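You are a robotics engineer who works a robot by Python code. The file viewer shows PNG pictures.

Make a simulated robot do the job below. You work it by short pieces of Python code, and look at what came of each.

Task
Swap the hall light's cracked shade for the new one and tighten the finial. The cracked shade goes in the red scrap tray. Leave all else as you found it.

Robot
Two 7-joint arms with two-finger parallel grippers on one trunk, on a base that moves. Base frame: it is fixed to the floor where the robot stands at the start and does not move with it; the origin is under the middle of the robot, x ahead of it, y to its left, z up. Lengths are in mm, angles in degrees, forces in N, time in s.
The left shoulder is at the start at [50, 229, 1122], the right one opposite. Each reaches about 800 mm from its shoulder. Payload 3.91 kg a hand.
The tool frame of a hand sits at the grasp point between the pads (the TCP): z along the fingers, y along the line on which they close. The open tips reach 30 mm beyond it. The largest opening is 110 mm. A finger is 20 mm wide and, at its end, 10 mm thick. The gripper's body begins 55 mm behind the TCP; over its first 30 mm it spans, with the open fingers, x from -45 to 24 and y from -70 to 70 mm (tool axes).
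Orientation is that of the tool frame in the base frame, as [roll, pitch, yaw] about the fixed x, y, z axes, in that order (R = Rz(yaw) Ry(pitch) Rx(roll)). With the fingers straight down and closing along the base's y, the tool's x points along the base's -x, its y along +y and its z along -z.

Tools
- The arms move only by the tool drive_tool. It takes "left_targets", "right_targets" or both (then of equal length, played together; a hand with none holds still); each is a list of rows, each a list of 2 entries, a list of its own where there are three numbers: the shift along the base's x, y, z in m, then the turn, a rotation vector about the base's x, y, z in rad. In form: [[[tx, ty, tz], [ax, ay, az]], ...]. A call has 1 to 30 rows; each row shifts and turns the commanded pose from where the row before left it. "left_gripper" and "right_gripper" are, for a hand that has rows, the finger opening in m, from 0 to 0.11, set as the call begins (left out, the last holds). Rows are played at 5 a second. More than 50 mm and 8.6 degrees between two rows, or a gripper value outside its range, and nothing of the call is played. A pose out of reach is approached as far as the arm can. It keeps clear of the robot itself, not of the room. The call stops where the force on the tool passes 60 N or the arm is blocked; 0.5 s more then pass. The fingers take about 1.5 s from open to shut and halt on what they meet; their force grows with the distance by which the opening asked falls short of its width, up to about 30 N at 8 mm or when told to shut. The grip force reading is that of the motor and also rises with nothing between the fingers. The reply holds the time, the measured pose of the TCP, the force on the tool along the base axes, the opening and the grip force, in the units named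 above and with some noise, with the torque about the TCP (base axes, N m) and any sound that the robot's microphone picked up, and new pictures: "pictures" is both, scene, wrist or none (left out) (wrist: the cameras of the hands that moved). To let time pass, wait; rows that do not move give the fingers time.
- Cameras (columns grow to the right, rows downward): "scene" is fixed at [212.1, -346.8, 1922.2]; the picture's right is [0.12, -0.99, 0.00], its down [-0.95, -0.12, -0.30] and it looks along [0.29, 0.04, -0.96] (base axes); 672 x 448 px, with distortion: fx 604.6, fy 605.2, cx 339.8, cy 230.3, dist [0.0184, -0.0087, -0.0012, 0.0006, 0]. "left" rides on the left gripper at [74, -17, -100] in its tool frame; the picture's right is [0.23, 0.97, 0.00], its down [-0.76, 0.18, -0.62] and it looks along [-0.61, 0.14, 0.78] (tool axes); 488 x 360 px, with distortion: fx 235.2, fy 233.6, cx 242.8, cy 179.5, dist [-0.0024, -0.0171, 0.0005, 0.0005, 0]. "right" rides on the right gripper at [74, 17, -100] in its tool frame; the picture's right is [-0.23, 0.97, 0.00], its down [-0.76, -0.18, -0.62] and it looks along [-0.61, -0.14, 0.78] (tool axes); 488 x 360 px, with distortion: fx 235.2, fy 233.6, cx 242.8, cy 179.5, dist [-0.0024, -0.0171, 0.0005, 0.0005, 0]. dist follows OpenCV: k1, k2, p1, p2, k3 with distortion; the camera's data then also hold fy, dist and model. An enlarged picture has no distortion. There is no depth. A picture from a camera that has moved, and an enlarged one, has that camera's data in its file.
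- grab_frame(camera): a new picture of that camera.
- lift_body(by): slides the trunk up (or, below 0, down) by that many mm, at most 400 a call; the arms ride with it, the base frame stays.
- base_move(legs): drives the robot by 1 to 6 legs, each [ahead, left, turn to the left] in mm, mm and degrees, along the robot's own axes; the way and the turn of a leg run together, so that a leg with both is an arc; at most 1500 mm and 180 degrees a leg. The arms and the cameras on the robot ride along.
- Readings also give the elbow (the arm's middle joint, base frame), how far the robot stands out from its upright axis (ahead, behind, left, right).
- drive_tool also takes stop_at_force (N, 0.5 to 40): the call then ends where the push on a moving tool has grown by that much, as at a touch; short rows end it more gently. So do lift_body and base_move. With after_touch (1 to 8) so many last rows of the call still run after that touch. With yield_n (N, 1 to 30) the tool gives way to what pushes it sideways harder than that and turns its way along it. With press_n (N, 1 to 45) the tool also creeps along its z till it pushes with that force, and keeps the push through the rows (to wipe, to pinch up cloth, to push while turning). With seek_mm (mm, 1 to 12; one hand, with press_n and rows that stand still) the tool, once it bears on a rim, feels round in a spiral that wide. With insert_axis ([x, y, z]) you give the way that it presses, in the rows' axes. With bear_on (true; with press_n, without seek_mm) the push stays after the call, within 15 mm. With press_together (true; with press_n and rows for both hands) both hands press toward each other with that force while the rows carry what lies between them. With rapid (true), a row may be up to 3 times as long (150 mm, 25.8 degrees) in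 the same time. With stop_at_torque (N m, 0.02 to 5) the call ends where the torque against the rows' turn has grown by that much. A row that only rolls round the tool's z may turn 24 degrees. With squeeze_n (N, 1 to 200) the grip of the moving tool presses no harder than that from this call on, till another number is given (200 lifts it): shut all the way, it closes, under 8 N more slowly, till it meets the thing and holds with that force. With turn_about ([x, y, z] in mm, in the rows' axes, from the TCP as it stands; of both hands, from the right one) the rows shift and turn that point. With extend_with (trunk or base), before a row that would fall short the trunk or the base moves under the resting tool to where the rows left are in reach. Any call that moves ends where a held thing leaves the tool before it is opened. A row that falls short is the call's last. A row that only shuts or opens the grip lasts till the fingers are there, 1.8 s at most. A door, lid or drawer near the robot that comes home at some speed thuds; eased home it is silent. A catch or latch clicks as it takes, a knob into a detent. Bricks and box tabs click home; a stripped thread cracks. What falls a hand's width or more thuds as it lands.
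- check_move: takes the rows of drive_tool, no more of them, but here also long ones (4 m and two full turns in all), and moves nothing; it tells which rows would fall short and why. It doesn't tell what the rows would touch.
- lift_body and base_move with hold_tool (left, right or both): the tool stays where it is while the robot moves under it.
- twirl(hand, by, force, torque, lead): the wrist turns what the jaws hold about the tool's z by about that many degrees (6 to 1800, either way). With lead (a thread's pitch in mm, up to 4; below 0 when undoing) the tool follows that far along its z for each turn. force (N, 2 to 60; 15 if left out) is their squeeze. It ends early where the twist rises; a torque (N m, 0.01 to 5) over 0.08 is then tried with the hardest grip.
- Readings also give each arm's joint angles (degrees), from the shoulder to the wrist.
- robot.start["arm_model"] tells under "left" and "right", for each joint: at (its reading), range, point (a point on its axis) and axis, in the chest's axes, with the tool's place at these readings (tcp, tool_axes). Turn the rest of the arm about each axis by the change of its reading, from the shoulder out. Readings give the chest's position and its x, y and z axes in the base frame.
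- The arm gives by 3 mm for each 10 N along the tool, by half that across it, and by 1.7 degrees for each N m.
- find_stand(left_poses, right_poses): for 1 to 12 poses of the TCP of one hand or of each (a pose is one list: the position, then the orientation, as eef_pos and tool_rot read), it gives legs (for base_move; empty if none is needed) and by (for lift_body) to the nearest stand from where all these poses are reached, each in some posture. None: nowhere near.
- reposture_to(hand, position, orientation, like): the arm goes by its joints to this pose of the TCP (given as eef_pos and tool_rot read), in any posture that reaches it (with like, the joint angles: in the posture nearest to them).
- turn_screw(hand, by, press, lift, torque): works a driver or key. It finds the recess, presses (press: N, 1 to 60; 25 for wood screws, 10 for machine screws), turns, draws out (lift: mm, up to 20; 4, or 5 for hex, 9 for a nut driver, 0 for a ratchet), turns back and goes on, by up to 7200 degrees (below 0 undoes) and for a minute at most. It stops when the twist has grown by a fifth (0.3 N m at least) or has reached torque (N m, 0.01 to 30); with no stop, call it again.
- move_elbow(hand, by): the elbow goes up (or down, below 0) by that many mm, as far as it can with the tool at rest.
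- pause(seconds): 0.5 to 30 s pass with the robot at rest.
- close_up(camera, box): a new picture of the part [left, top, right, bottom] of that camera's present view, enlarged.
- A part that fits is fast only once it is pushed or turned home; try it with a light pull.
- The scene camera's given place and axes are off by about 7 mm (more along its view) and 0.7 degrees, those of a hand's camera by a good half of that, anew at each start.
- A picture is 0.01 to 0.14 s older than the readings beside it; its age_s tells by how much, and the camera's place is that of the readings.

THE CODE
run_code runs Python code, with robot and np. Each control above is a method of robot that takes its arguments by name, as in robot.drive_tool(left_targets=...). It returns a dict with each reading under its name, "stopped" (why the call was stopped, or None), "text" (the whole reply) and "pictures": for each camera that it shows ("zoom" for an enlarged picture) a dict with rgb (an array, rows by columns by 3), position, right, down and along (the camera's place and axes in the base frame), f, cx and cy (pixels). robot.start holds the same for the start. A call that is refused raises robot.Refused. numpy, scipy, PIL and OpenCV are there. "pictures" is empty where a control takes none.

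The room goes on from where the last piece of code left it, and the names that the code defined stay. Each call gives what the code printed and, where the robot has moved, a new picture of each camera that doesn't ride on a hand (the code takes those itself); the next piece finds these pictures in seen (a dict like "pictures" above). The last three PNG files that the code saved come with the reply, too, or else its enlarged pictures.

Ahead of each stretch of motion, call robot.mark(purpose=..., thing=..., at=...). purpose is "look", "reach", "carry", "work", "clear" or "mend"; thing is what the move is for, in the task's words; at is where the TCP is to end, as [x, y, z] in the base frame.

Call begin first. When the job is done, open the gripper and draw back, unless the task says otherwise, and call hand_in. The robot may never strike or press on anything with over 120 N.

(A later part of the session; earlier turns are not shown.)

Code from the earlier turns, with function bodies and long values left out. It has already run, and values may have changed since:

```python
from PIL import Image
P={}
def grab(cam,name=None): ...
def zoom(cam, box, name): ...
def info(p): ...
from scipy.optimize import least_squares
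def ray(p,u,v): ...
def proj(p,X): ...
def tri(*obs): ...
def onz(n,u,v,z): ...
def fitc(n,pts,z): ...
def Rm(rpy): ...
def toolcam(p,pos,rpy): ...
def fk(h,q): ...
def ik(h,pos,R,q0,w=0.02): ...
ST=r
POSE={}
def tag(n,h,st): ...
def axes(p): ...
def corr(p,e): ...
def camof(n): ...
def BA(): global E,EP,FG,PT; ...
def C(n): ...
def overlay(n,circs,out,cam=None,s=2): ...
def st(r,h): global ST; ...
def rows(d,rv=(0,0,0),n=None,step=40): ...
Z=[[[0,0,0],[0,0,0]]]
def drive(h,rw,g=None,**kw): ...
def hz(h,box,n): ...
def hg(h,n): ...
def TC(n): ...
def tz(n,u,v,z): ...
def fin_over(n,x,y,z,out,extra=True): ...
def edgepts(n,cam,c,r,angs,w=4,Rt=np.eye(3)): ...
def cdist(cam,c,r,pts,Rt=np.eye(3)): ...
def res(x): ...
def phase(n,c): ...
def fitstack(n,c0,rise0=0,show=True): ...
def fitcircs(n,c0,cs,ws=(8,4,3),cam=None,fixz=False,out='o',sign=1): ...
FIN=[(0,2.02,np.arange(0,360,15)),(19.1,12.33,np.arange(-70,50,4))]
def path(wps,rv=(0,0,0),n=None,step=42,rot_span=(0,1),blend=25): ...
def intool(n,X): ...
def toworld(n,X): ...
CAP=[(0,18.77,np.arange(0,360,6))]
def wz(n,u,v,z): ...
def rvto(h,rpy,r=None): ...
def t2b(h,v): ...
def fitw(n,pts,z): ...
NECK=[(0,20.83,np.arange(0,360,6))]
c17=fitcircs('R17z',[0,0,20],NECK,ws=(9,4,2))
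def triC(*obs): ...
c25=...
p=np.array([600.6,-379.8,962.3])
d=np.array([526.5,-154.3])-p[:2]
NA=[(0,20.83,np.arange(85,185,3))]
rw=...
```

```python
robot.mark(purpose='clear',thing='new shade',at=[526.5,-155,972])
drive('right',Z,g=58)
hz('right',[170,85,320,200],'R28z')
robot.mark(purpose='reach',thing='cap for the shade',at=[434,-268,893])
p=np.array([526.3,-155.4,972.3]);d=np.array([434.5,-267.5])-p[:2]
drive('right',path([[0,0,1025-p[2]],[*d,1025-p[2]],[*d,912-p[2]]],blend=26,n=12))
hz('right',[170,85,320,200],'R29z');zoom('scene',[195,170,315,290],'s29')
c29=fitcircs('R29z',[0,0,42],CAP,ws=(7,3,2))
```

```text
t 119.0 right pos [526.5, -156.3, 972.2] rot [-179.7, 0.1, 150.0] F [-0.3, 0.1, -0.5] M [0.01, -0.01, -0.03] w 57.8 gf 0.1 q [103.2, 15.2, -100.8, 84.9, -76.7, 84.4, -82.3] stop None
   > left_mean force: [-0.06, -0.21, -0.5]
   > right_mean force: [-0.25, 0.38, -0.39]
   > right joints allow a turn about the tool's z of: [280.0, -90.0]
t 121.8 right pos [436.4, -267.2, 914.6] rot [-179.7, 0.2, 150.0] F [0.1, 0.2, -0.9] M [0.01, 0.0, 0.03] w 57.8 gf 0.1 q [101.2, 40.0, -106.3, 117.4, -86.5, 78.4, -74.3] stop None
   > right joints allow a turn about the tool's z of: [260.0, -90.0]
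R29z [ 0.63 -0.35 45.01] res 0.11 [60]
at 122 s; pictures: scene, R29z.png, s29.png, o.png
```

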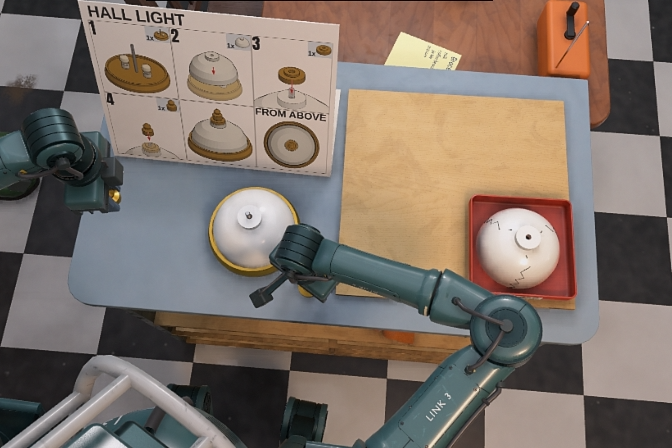

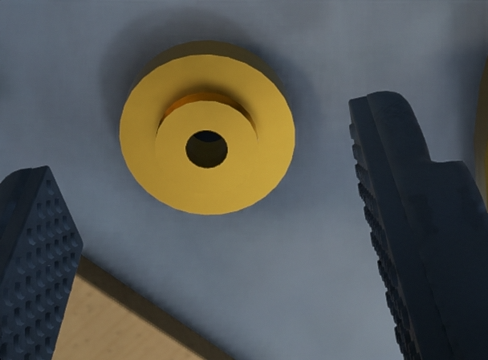

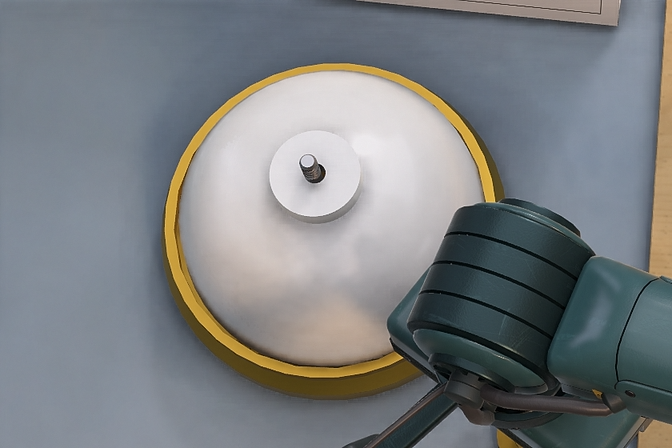

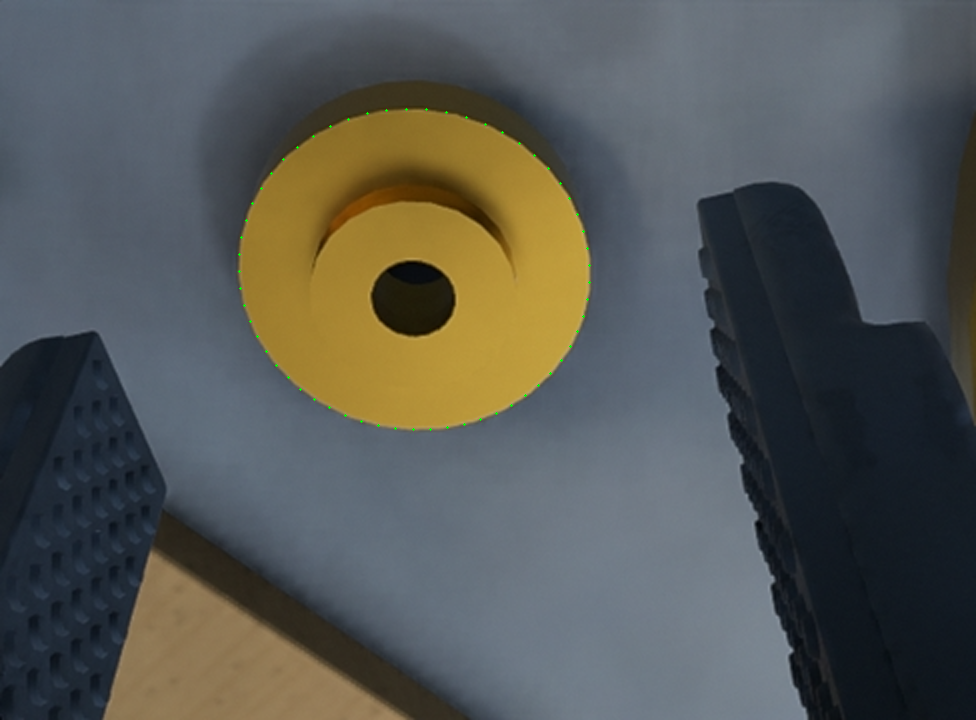

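```python
zoom('scene',[225,190,273,238],'s29b')
drive('right',rows(t2b('right',[0.4,-0.2,20.0]),n=4))
hz('right',[170,85,320,200],'R30z')
c30=fitcircs('R30z',[0,0,24],CAP,ws=(7,3,2),out=None)
if len(edgepts('R30z',TC('R30z'),c30,18.77,np.arange(0,360,6),w=2))>45 and np.hypot(*c30[:2])<2.5 and c30[2]<25.3:
    drive('right',Z,g=0,squeeze_n=15)
    hz('right',[170,85,320,200],'R31z')
    c31=fitcircs('R31z',c30,CAP,ws=(6,3,2))
```

```text
t 122.8 right pos [434.5, -265.8, 894.1] rot [-179.6, 0.1, 150.0] F [-0.8, 0.0, 0.6] M [0.0, -0.01, -0.01] w 57.8 gf 0.1 q [98.9, 39.6, -107.7, 117.5, -89.3, 76.6, -73.4] stop None
   > right joints allow a turn about the tool's z of: [240.0, -90.0]
R30z [-1.89 -0.07 25.  ] res 0.19 [60]
t 124.2 right pos [434.5, -266.1, 894.1] rot [-179.6, 0.1, 150.0] F [-0.4, 0.4, -0.2] M [0.02, -0.02, 0.02] w 37.0 gf 13.2 q [98.9, 39.7, -107.6, 117.5, -89.4, 76.7, -73.5] stop None
   > left_mean force: [-0.15, -0.17, -0.48]
   > right_mean force: [-0.17, 0.04, -0.04]
   > right joints allow a turn about the tool's z of: [240.0, -90.0]
R31z [-1.74  0.16 25.09] res 0.19 [55]
at 124 s; pictures: scene, R30z.png, R31z.png, o.png
```

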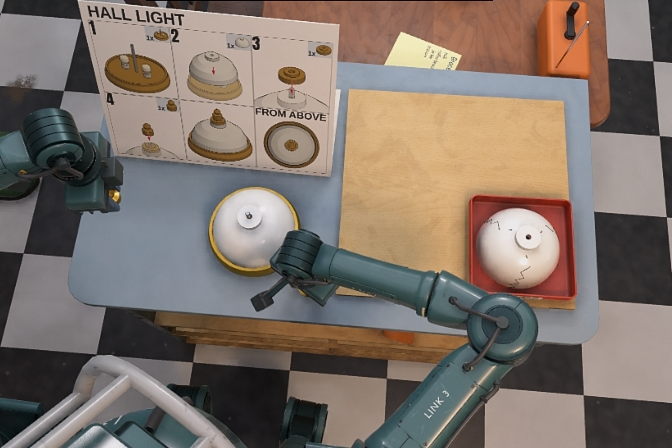

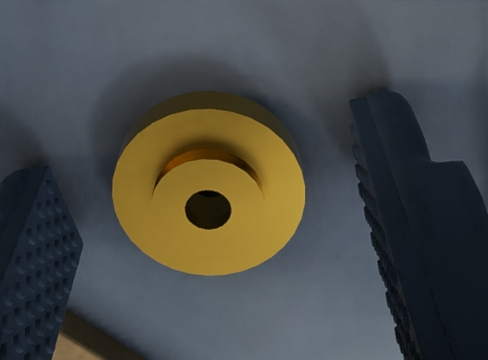

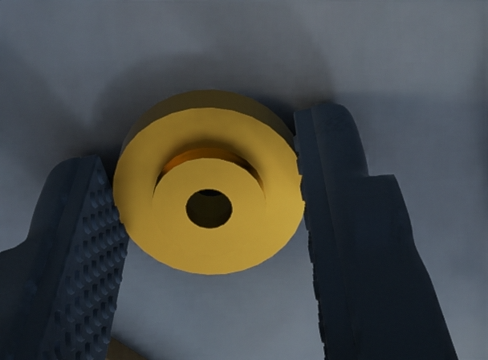

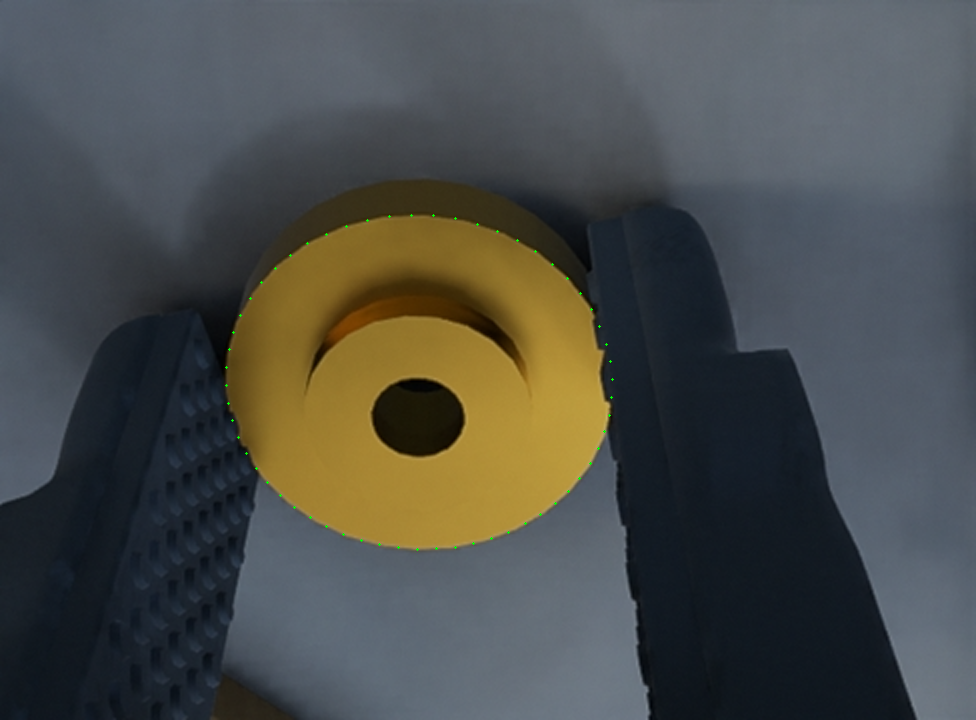

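```python
robot.mark(purpose='carry',thing='cap for the shade',at=[525,-154,986])
p=np.array([434.4,-266.4,893.8]);d=np.array([525.0,-154.0])-p[:2]
drive('right',path([[0,0,1030-p[2]],[*d,1030-p[2]],[*d,1007-p[2]]],blend=26,n=12))
hz('right',[170,85,320,200],'R32z');zoom('scene',[225,190,273,238],'s32')
c32=fitcircs('R32z',c31,CAP,ws=(6,3,2),out=None)
overlay('R32z',[(c32[0],c32[1],c32[2],18.77),(c32[0],c32[1],54,20.83),(c32[0],c32[1],66,20.83)],'o',cam=TC('R32z'))
```

```text
t 127.0 right pos [526.4, -155.3, 1005.8] rot [-179.9, 0.2, 150.0] F [0.8, 0.5, -1.0] M [-0.02, -0.01, -0.01] w 37.0 gf 13.0 q [105.9, 15.0, -98.6, 84.0, -74.4, 87.6, -82.6] stop None
   > right joints allow a turn about the tool's z of: [280.0, -90.0]
R32z [-1.86  0.11 25.27] res 0.15 [56]
at 127 s; pictures: scene, R32z.png, s32.png, o.png
```

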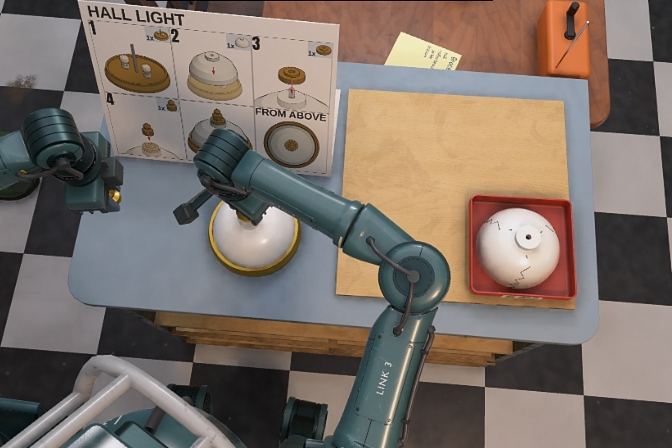

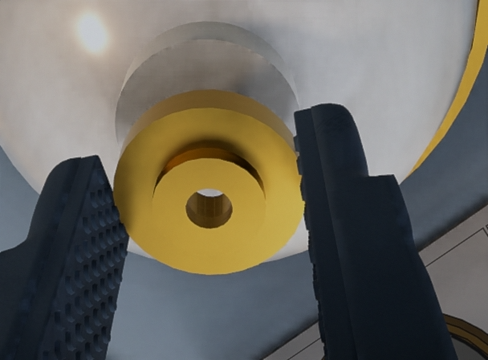

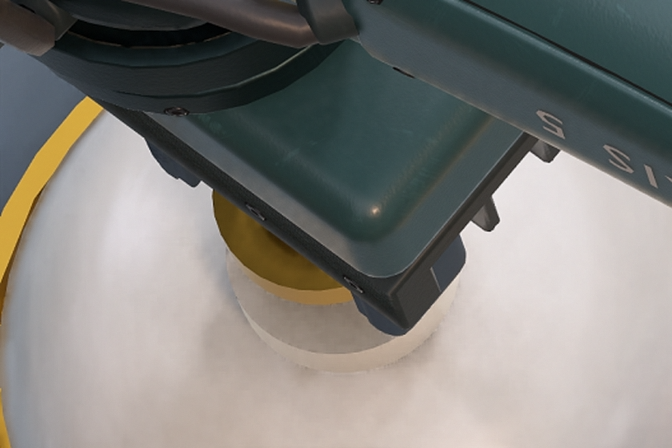

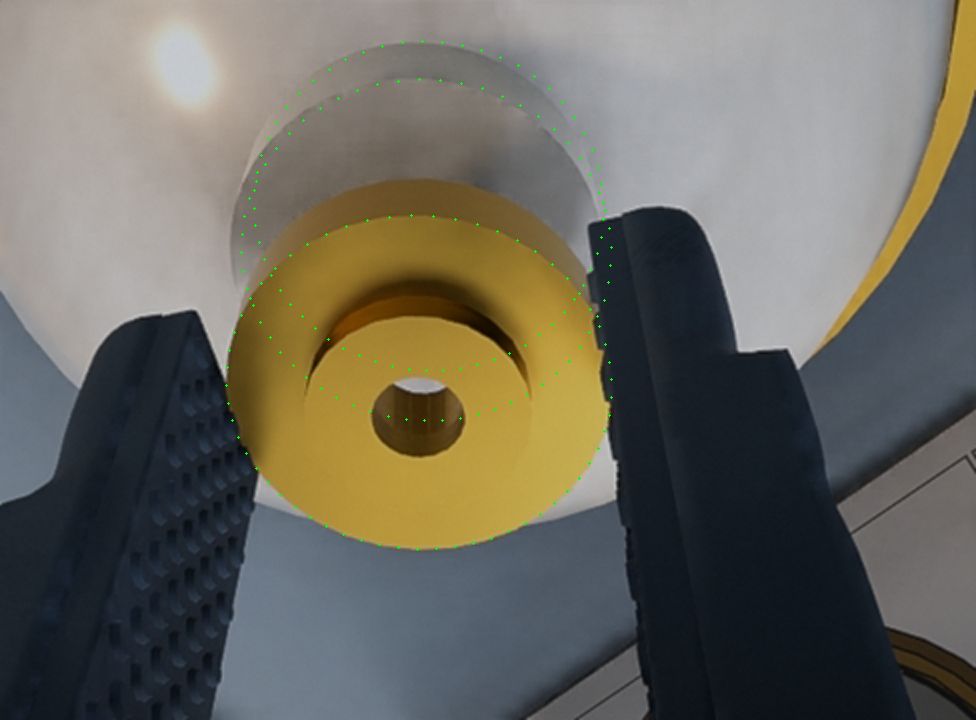

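```python
RODT=[(0,2.9,np.arange(0,360,12))]
rod=fitcircs('s29b',[526.9,-154,968.2],RODT,ws=(4,2),cam=C('s29b'),fixz=True,out=None)
nk=fitcircs('s29b',[526.6,-154.8,953.2],NECK,ws=(5,3),cam=C('s29b'),fixz=True,out='o1')
cp=fitcircs('s32',[527.5,-155,981.3],[(0,18.77,np.arange(100,190,3))],ws=(6,3),cam=C('s32'),fixz=True,out='o2')
nt=fitcircs('R32z',[-1.8,-0.8,53.4],[(0,20.83,np.arange(-75,95,3))],ws=(4,2),fixz=True,out='o3')
print('scene: move',(rod-cp)[:2].round(2),' hand: move',(t2b('right',nt-c32)+rod-nk)[:2].round(2))
```

```text
s29b [ 527.   -153.94  968.2 ] res 0.38 [25]
s29b [ 526.6  -155.28  953.2 ] res 0.11 [58]
s32 [ 527.38 -155.13  981.3 ] res 0.11 [30]
R32z [-1.27 -0.88 53.4 ] res 0.2 [53]
scene: move [-0.38  1.19]  hand: move [-0.55  0.68]
at 127 s; pictures: o1.png, o2.png, o3.png
```

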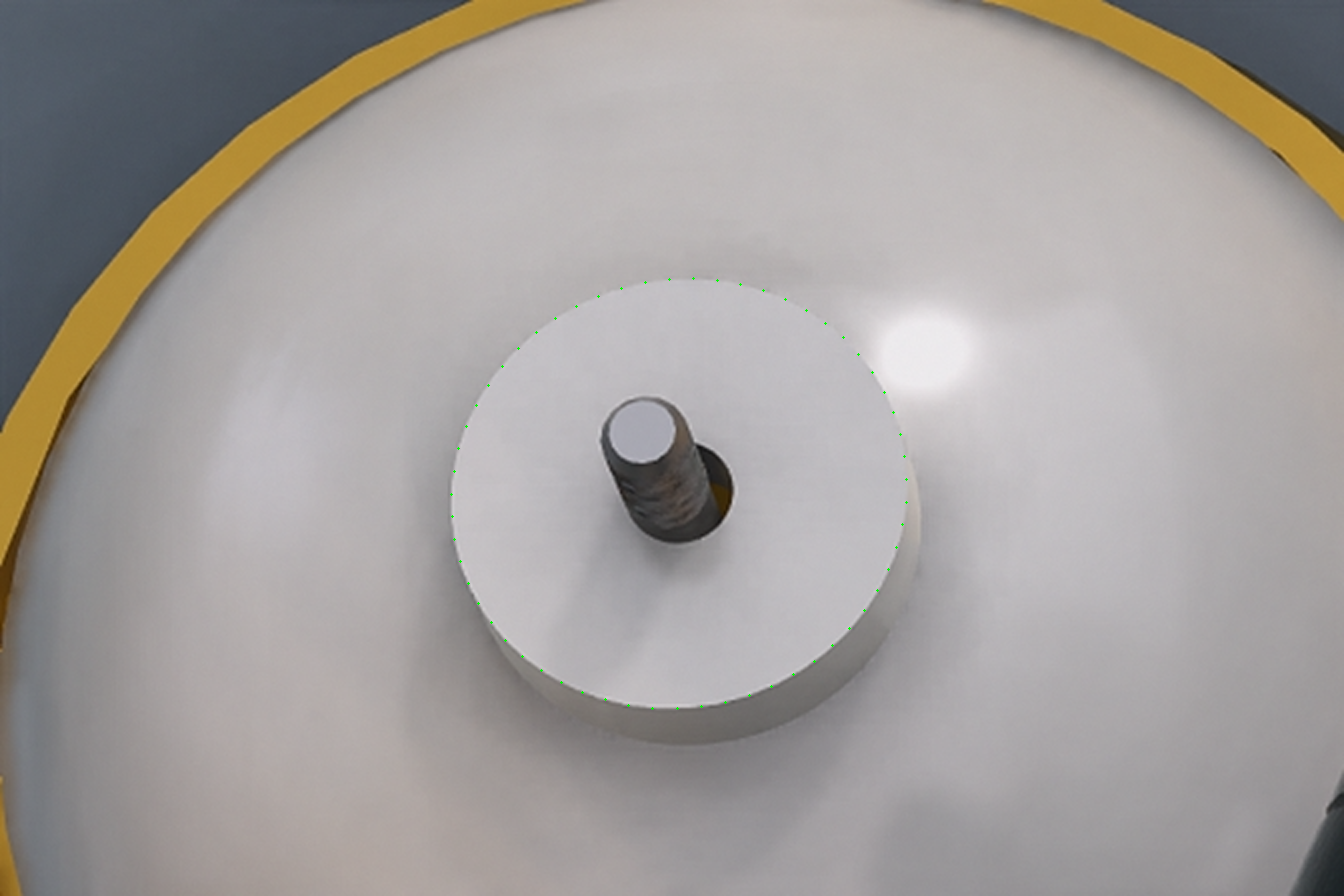

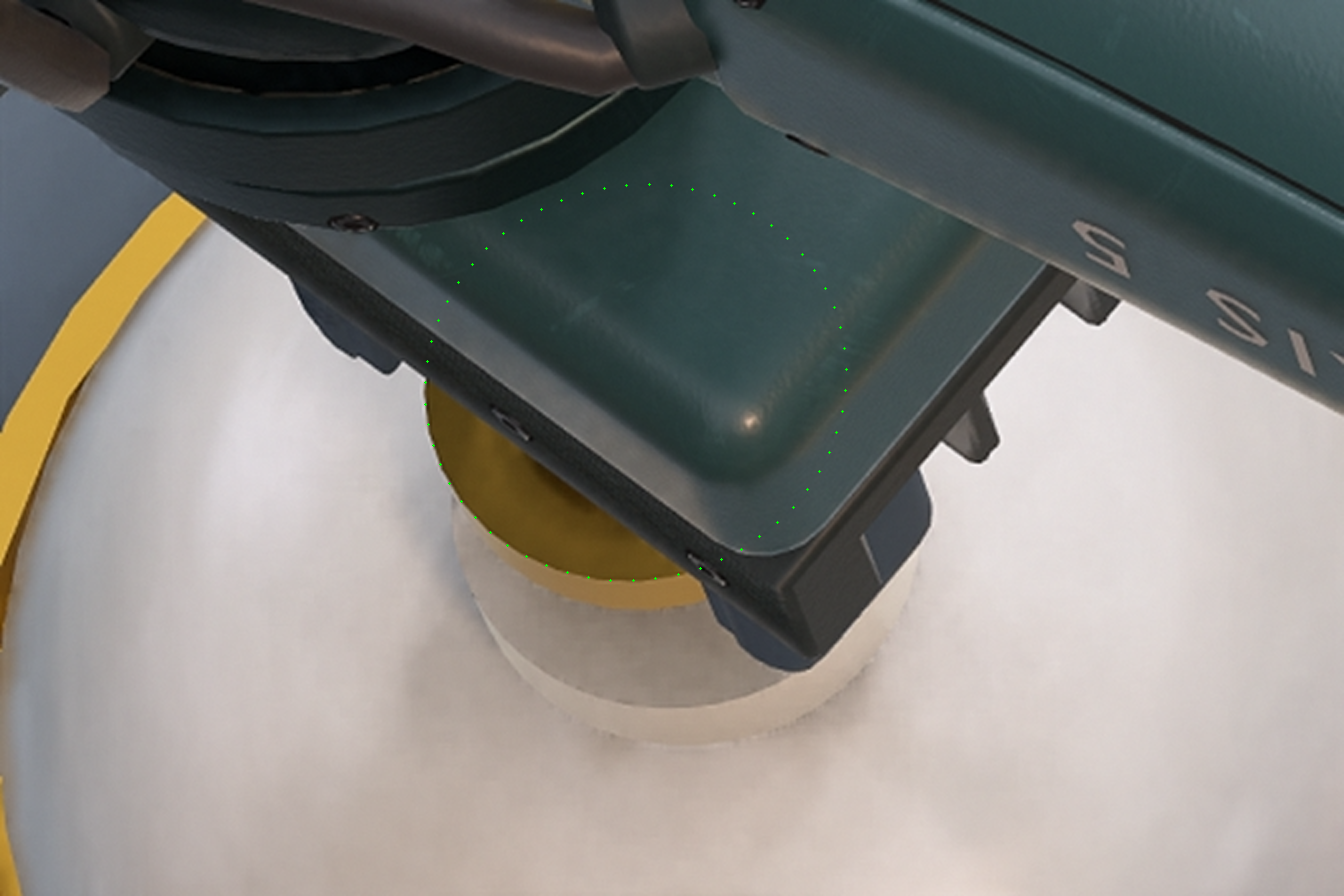

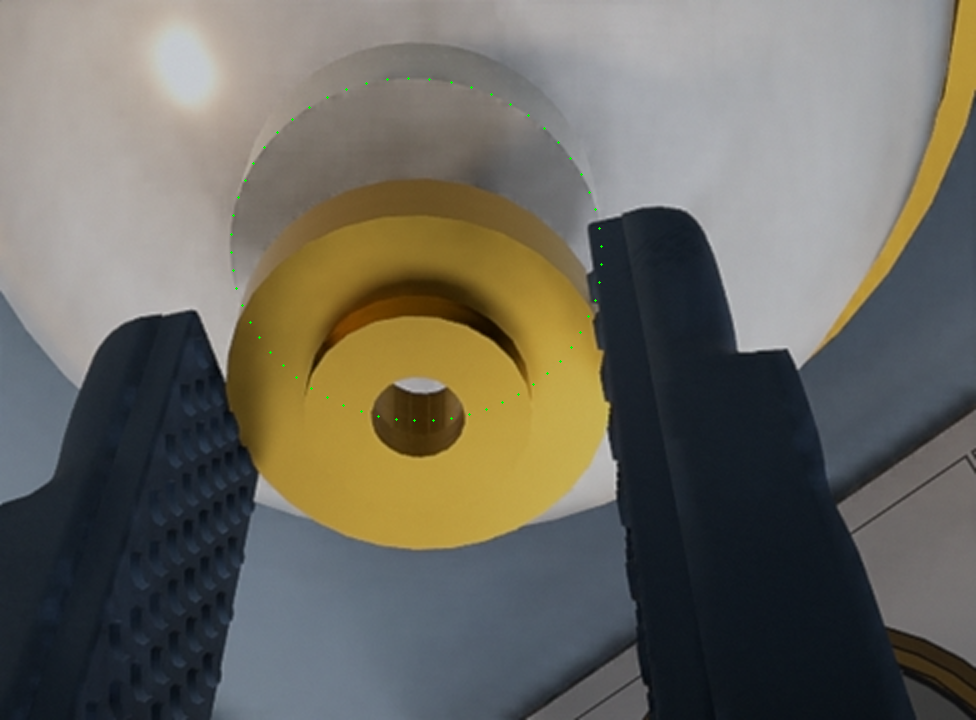

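```python
rw=[[[-0.0003,0.0005,-0.001],[0,0,0]]]+[[[0,0,-0.002],[0,0,0]]]*12
drive('right',rw,stop_at_force=3.5)
hz('right',[170,85,320,200],'R33z');zoom('scene',[225,190,273,238],'s33')
c33=fitcircs('R33z',c32,CAP,ws=(6,3,2),out=None)
```

```text
t 130.1 right pos [525.2, -153.8, 986.1] rot [-180.0, 0.2, 150.0] F [-0.6, 0.1, 0.4] M [0.04, -0.02, -0.01] w 37.0 gf 13.2 q [104.1, 15.2, -99.5, 84.8, -76.0, 85.8, -82.0] stop stopped in row 13 (right hand): the force on the tool changed by as much as was asked; the commanded pose now lies on the row's line, as far along as the tool got
   > right joints allow a turn about the tool's z of: [280.0, -90.0]
   > stopped in row 13 (right hand): the force on the tool changed by as much as was asked; the commanded pose now lies on the row's line, as far along as the tool got
R33z [-1.91  0.1  25.31] res 0.19 [55]
at 130 s; pictures: scene, R33z.png, s33.png
```

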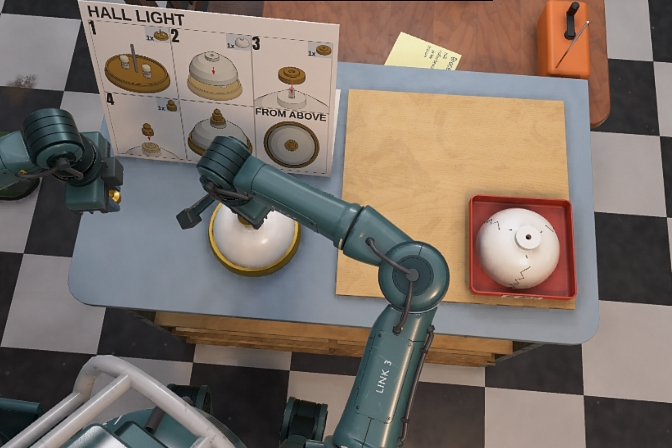

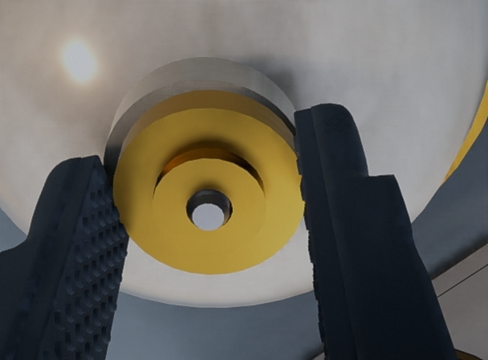

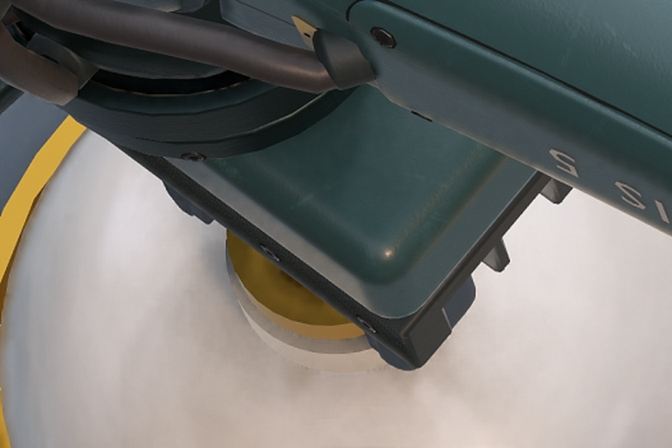

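```python
def rel(nh,ns_,rod_uv,rodz,circ_,c0h,c0s,angs_s=None):
    rt=fitcircs(nh,tz(nh,*rod_uv,rodz),RODT,ws=(3,2),fixz=True,out=None)
    rs=fitcircs(ns_[0],[526.9,-154,968.2],RODT,ws=(4,2),cam=C(ns_[0]),fixz=True,out=None)
    ch_=fitcircs(nh,c0h,circ_,ws=(5,2),out=None)
    cs_=fitcircs(ns_[1],c0s,[(0,circ_[0][1],angs_s if angs_s is not None else circ_[0][2])],ws=(6,3),cam=C(ns_[1]),fixz=True,out=None)
    R=Rm(POSE[nh][2]);o=TC(nh)['position']
    def f(x):
        rt2=o+(rt-o)*x[3]
        return np.r_[(rt2+R.T@x[:3]-ch_)*5,(proj(C(ns_[1]),rs+x[:3])-proj(C(ns_[1]),cs_))[0]]
    s=least_squares(f,[0,0,-10,1]);print('   REL',s.x.round(2),s.fun.round(2))
rel('R17z',('s15','s15'),(202.5,251.5),5,NECK,c17,[526.7,-154,953.2])
rel('R28z',('s29b','s29b'),(206.5,247),5,NECK,c25,[526.6,-155.2,953.2])
rel('R12z',('s10','s10'),(199,222),16.5,CAP,[-0.86,-1.36,23.5],[526.8,-154,961.2])
rel('R33z',('s29b','s33'),(208,216.5),18.5,CAP,c33,[526.8,-154,961.2],np.arange(100,190,3))
Image.fromarray(np.hstack([P['R17z']['rgb'],P['R28z']['rgb']])).resize((1464,540)).save('cmp.png')
```

```text
R17z [-0.33 -0.1   5.  ] res 0.54 [28]
s15 [ 527.01 -153.94  968.2 ] res 0.39 [27]
R17z [ 0.3   0.15 20.18] res 0.16 [59]
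s15 [ 526.7  -154.03  953.2 ] res 0.1 [58]
   REL [ -0.05   0.07 -15.88   0.99] [-0.14  0.13 -0.07  0.01  0.18]
R28z [0.5 0.8 5. ] res 0.51 [29]
s29b [ 527.   -153.94  968.2 ] res 0.38 [25]
R28z [ 0.52 -0.13 20.3 ] res 0.15 [56]
s29b [ 526.6  -155.28  953.2 ] res 0.1 [58]
   REL [ -0.16  -1.18 -15.88   0.99] [-0.18  0.16 -0.09  0.02  0.23]
R12z [-1.46 -1.61 16.5 ] res 0.51 [30]
s10 [ 527.03 -153.91  968.2 ] res 0.41 [30]
R12z [-0.86 -1.36 23.51] res 0.25 [60]
s10 [ 526.83 -154.09  961.2 ] res 0.31 [60]
   REL [ 0.09  0.   -7.96  0.99] [-0.1   0.08 -0.04  0.    0.12]
R33z [-1.9  -0.01 18.5 ] res 0.59 [30]
s29b [ 527.   -153.94  968.2 ] res 0.38 [25]
R33z [-1.91  0.1  25.31] res 0.17 [55]
s33 [ 527.34 -154.47  961.2 ] res 0.18 [29]
   REL [ 0.56 -0.38 -7.79  0.99] [-0.16  0.14 -0.07  0.01  0.2 ]
at 130 s; pictures: cmp.png
```

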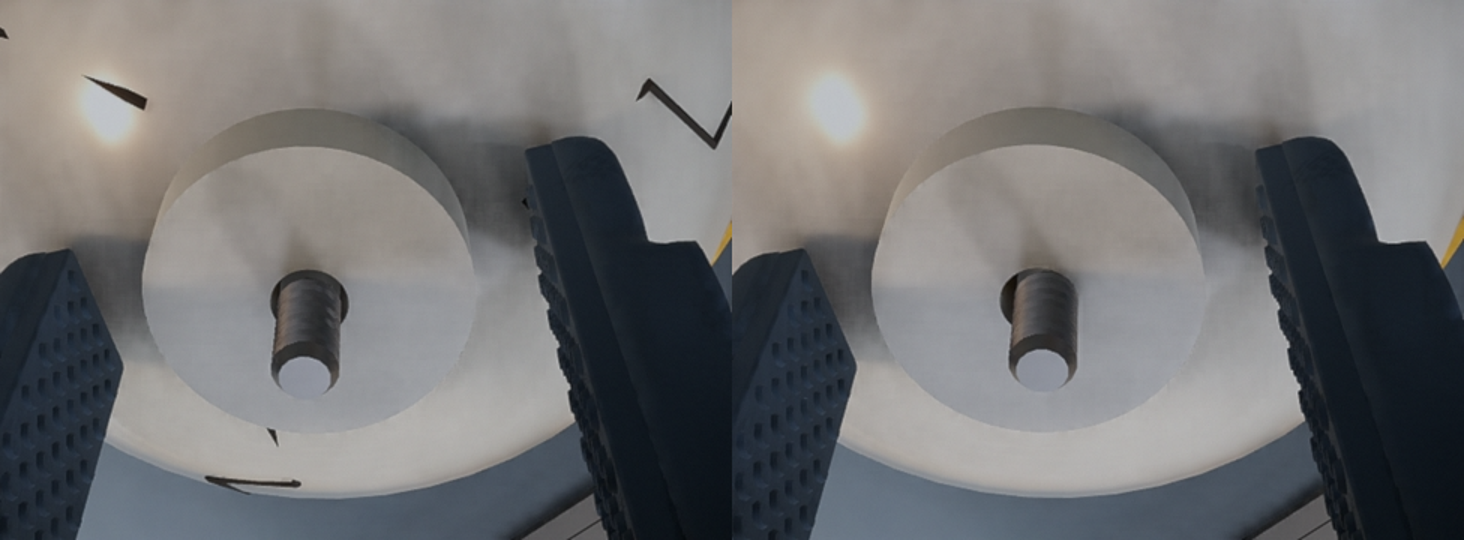

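```python
pr=np.array(ST['right_eef_pos']);pl=np.array([507.9,53.7,1046.1]);print(ST['left_eef_pos'])
rr=path([[0,0,48],np.array([390,-400,1080])-pr],rv=[0,0,30],blend=28,n=12,rot_span=(0.2,1))+Z*3
dl=np.array([527,-154.8,1004])-pl
rl=Z*4+path([[dl[0],dl[1],-8],dl],blend=25,n=11)
ck=robot.check_move(left_targets=rl,right_targets=rr)['text'];print(ck)
if ck.startswith('every'):
    robot.mark(purpose='clear',thing='cap for the shade',at=[390,-400,1080])
    drive('right',Z,g=58)
    robot.mark(purpose='carry',thing='finial',at=[527,-154.8,1004])
    r=robot.drive_tool(left_targets=rl,right_targets=rr);st(r,'right');st(r,'left')
    hz('left',[170,85,320,200],'L34z');hg('right','R34');zoom('scene',[195,170,315,290],'s34')
```

```text
[507.8, 53.6, 1046.2]
every row is in reach
t 130.6 right pos [525.2, -153.8, 986.1] rot [-180.0, 0.2, 150.0] F [0.2, 0.7, -0.5] M [0.0, -0.01, -0.03] w 57.7 gf 0.0 q [104.1, 15.2, -99.5, 84.8, -76.0, 85.8, -82.0] stop None
   > left_mean force: [-0.39, -0.28, -0.6]
   > right_mean force: [-0.59, 0.06, 0.01]
   > right joints allow a turn about the tool's z of: [280.0, -90.0]
t 134.0 right pos [390.4, -401.0, 1079.7] rot [179.8, 0.1, 179.9] F [-0.4, -0.5, -0.8] M [0.02, 0.0, 0.04] w 57.7 gf 0.1 q [115.2, 66.4, -88.3, 122.3, -67.7, 105.0, -121.0] stop None
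   > left joints allow a turn about the tool's z of: [340.0, 0.0]
   > right joints allow a turn about the tool's z of: [300.0, -50.0]
t 134.0 left pos [524.8, -154.4, 1004.2] rot [179.7, 0.0, 101.8] F [0.3, 0.2, -0.8] M [-0.05, 0.0, 0.01] w 22.9 gf 28.7 q [102.0, 8.0, -93.4, 78.0, -78.5, 90.7, 171.6] stop None
   > left joints allow a turn about the tool's z of: [340.0, 0.0]
   > right joints allow a turn about the tool's z of: [300.0, -50.0]
at 134 s; pictures: scene, L34z.png, R34.png, s34.png
```

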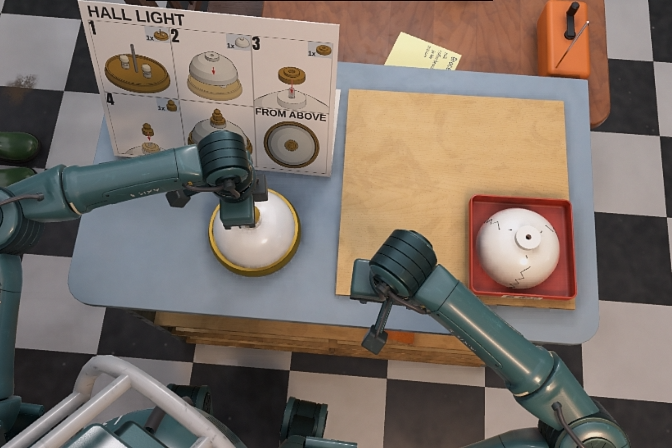

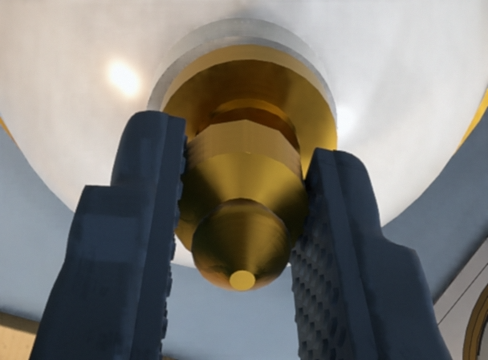

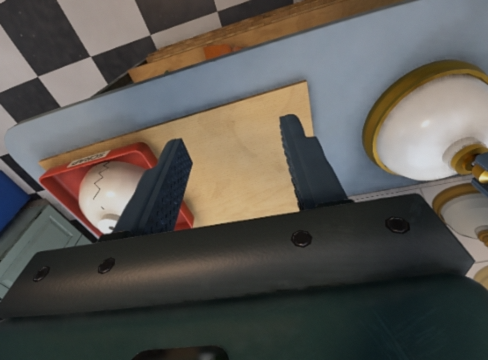

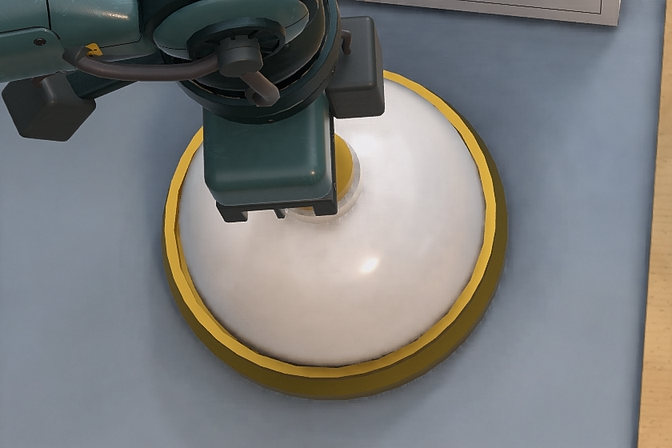

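```python
hz('right',[440,135,488,190],'R34z')
f34=fitcircs('L34z',[1.0,0.15,-3.8],FIN,ws=(4,2),fixz=True,out=None)
CA=[(0,18.77,np.arange(-68,62,3))]
for z in(41,42,43):
    X=np.array([tz('L34z',u,v,z) for u,v in[(246,58),(175,92),(325,95),(336,130),(210,66),(290,68)]])[:,:2]
    s=least_squares(lambda q:np.linalg.norm(X-q,axis=1)-18.77,[0,0]).x
    c34=fitcircs('L34z',[*s,z],CA,ws=(3,2),fixz=True,out='o1' if z==42 else None)
for z in(40,41,42):
    X=np.array([tz('L9z',u,v,z) for u,v in[(241,51),(165,92),(318,88),(331,130),(205,59),(285,61)]])[:,:2]
    s=least_squares(lambda q:np.linalg.norm(X-q,axis=1)-18.77,[0,0]).x
    c9=fitcircs('L9z',[*s,z],CA,ws=(3,2),fixz=True,out='o2' if z==41 else None)
```

```text
L34z [ 0.99  0.03 -3.8 ] res 0.39 [24, 23]
L34z [ 0.78  1.36 41.  ] res 0.2 [44]
L34z [ 0.44  1.48 42.  ] res 0.1 [44]
L34z [ 0.1   1.59 43.  ] res 0.12 [44]
L9z [ 2.37 -0.28 40.  ] res 0.2 [44]
L9z [ 2.04 -0.17 41.  ] res 0.11 [44]
L9z [ 1.72 -0.06 42.  ] res 0.11 [44]
at 134 s; pictures: R34z.png, o1.png, o2.png
```

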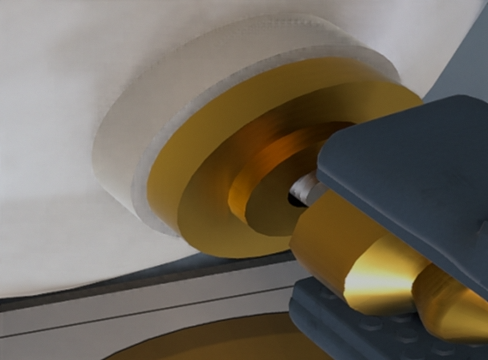

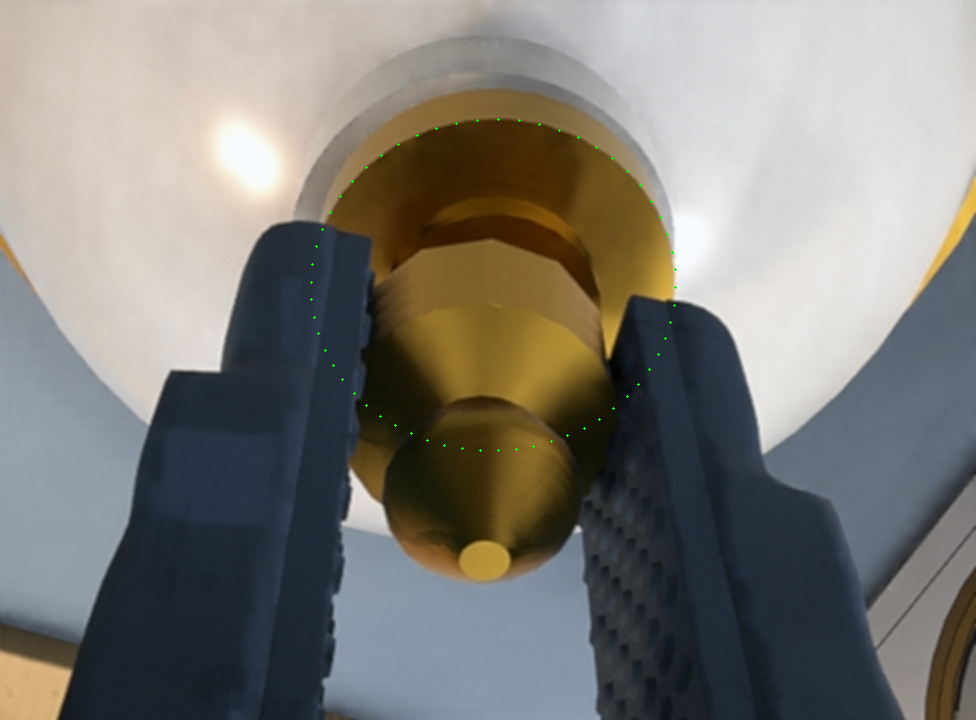

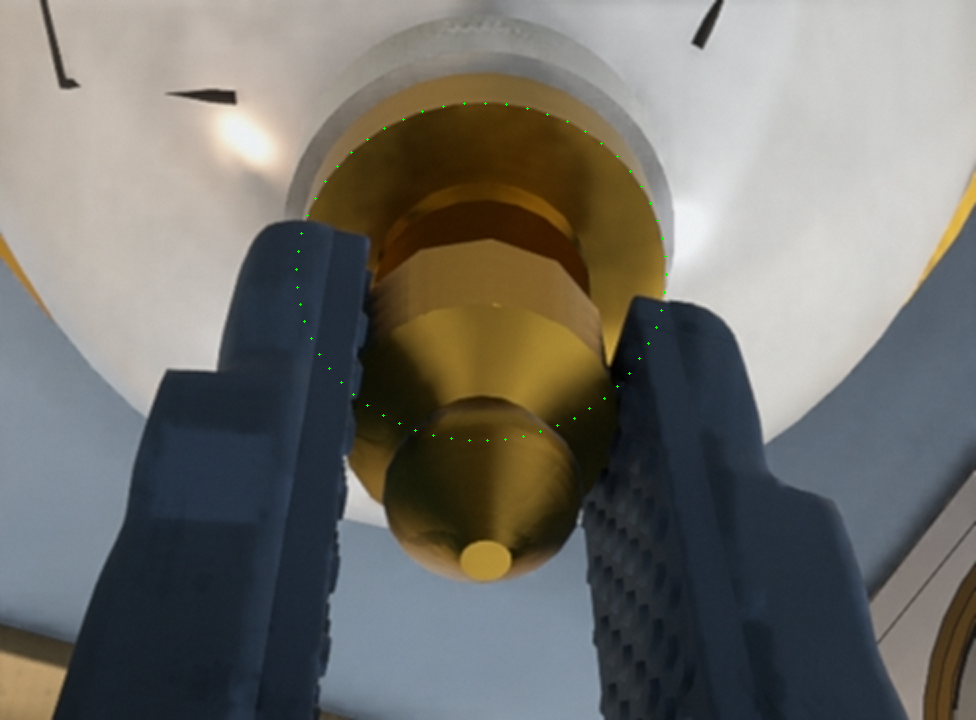

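```python
robot.mark(purpose='carry',thing='finial',at=[526.5,-154.5,997])
rw=[[[0.0007,0,-0.001],[0,0,0]]]+[[[0,0,-0.0015],[0,0,0]]]*3+[[[0,0,-0.001],[0,0,0]]]*6
drive('left',rw,stop_at_force=4)
def capfit(n,c0,z,out=None):
    best=None
    for dx in(-1.5,0,1.5):
      for dy in (-1.2,0,1.2):
        c=np.array([c0[0]+dx,c0[1]+dy,z])
        for w in(3,2):
            ed=[edgepts(n,TC(n),c+[0,0,dz],r_,np.arange(-50,36,4),w=w) for dz,r_ in((0,18.77),(7.9,18.82))]
            if min(len(e) for e in ed)<4: break
            s=least_squares(lambda x:np.concatenate([cdist(TC(n),[*x,z+dz],r_,e) for (dz,r_),e in zip(((0,18.77),(7.9,18.82)),ed)]),c[:2],loss='soft_l1',f_scale=.5);c[:2]=s.x
        else:
            sc=(np.abs(s.fun)<.7).sum()
            if best is None or sc>best[0]: best=(sc,c.round(2))
    print(n,'cap',best)
    if out: overlay(n,[(*best[1],18.77)],out,cam=TC(n))
    return best[1]
hz('left',[170,85,320,200],'L35z');hz('right',[440,135,488,190],'R35z')
f35=fitcircs('L35z',[1.0,0.15,-3.8],FIN,ws=(4,2),fixz=True,out=None)
c35=capfit('L35z',[0.5,0.5],42.5-(1004.2-ST['left_eef_pos'][2]),'o')
```

```text
t 136.7 left pos [526.4, -155.3, 996.4] rot [179.7, 0.0, 101.7] F [-0.7, -0.5, -0.6] M [-0.03, 0.01, 0.02] w 22.9 gf 27.8 q [101.3, 8.0, -93.8, 78.1, -79.0, 90.0, 171.5] stop stopped in row 10 (left hand): the force on the tool changed by as much as was asked; the commanded pose now lies on the row's line, as far along as the tool got
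   > left joints allow a turn about the tool's z of: [340.0, 0.0]
   > stopped in row 10 (left hand): the force on the tool changed by as much as was asked; the commanded pose now lies on the row's line, as far along as the tool got
L35z [ 1.08 -0.14 -3.8 ] res 0.37 [24, 26]
L35z cap (np.int64(44), array([ 0.63,  0.13, 34.7 ]))
at 137 s; pictures: scene, L35z.png, R35z.png, o.png
```

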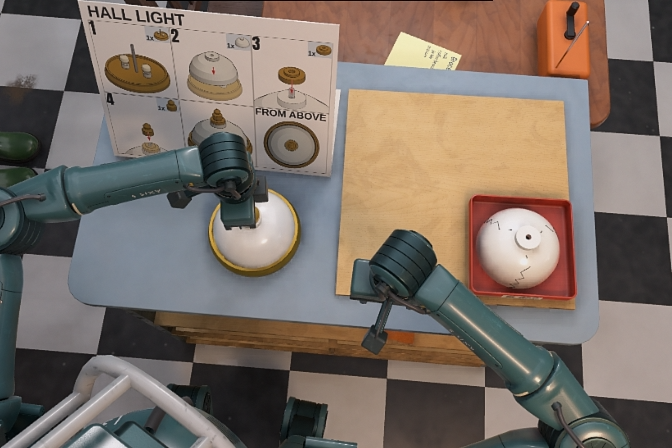

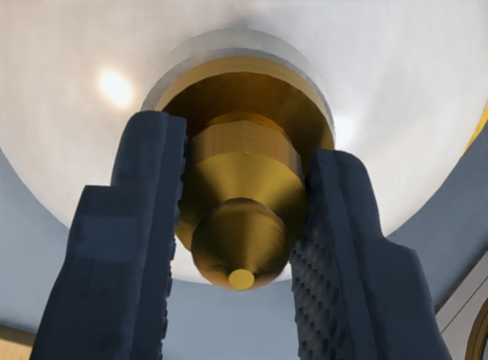

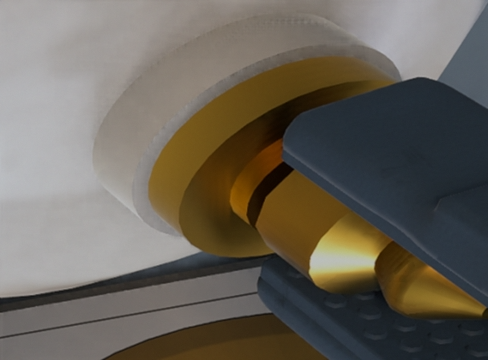

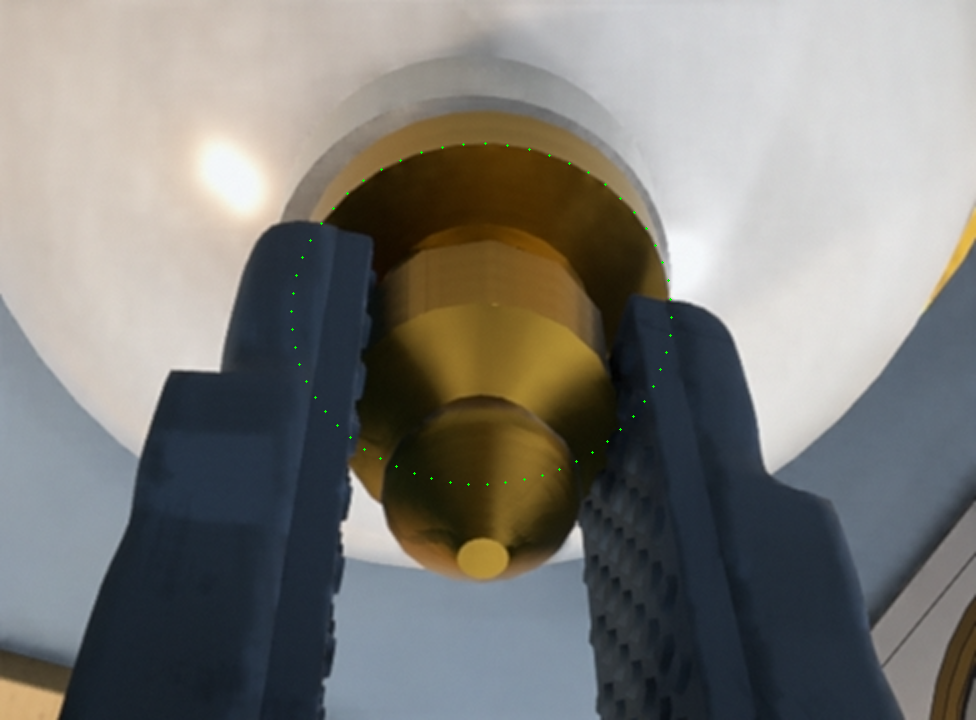

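```python
robot.mark(purpose='work',thing='finial',at=[526.5,-154.5,993])
ta=t2b('left',[0.8,0,0])
drive('left',[[[0,0,0],[0,0,np.radians(-15)]]]*20,press_n=4,stop_at_torque=0.18,turn_about=ta.tolist())
hz('left',[170,85,320,200],'L36z');hz('right',[440,135,488,190],'R36z');zoom('scene',[195,170,315,290],'s36')
fitstack('L36z',[1,0,-1.3],2.5,show=False)
```

```text
t 141.3 left pos [527.0, -154.3, 995.0] rot [179.8, -0.1, 161.6] F [-1.8, -2.8, 2.4] M [0.03, 0.0, 0.04] w 22.9 gf 27.9 q [94.5, 7.7, -84.6, 77.5, -87.0, 97.0, -128.1] stop None
   > left joints allow a turn about the tool's z of: [40.0, -300.0]
L36z axis [ 0.46 -0.17 -1.37] rise 1.3 res 0.71
L36z N 20 err 0.066 tool phase 5.5 world phase 12.1
at 141 s; pictures: scene, L36z.png, R36z.png, s36.png
```

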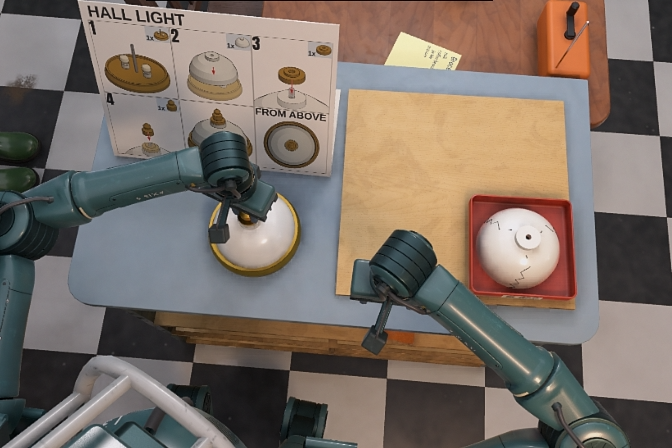

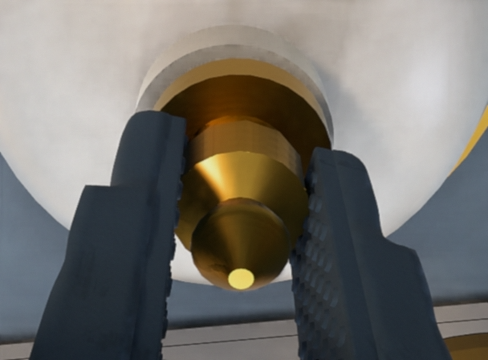

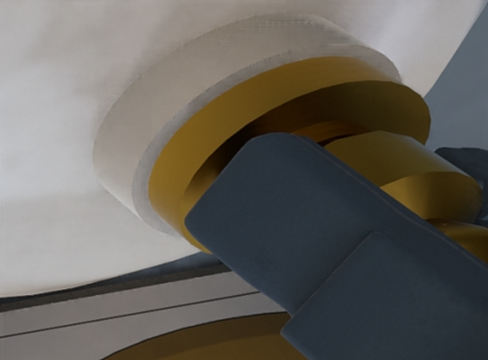

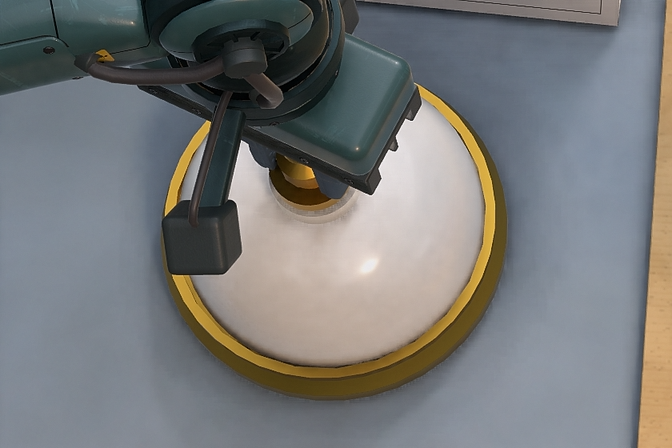

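```python
r=robot.twirl(hand='left',by=1000,force=20,lead=1.25);st(r,'left')
hz('left',[170,85,320,200],'L37z');hz('right',[440,135,488,190],'R37z');zoom('scene',[195,170,315,290],'s37')
fitstack('L37z',[0.8,0,-3.5],0,show=False)
```

```text
t 189.9 left pos [528.8, -153.5, 991.6] rot [-179.6, 0.2, 30.9] F [-0.3, 0.1, 0.1] M [0.0, 0.02, -0.03] w 36.8 gf 0.1 q [95.4, 7.8, -86.5, 77.3, -85.4, 95.6, 100.8] stop it turns too hard, or the strokes slip, at about 0.37 N m
   > left_mean force: [0.29, -0.09, -0.1]
   > right_mean force: [-0.31, -0.14, -0.08]
   > fingers rolled: 850.0
   > strokes: 9
   > stopped: it turns too hard, or the strokes slip, at about 0.37 N m
L37z axis [ 0.2  -0.23 -1.63] rise 2.2 res 0.4
L37z N 20 err 0.046 tool phase 10.5 world phase 2.4
at 190 s; pictures: scene, L37z.png, R37z.png, s37.png
```

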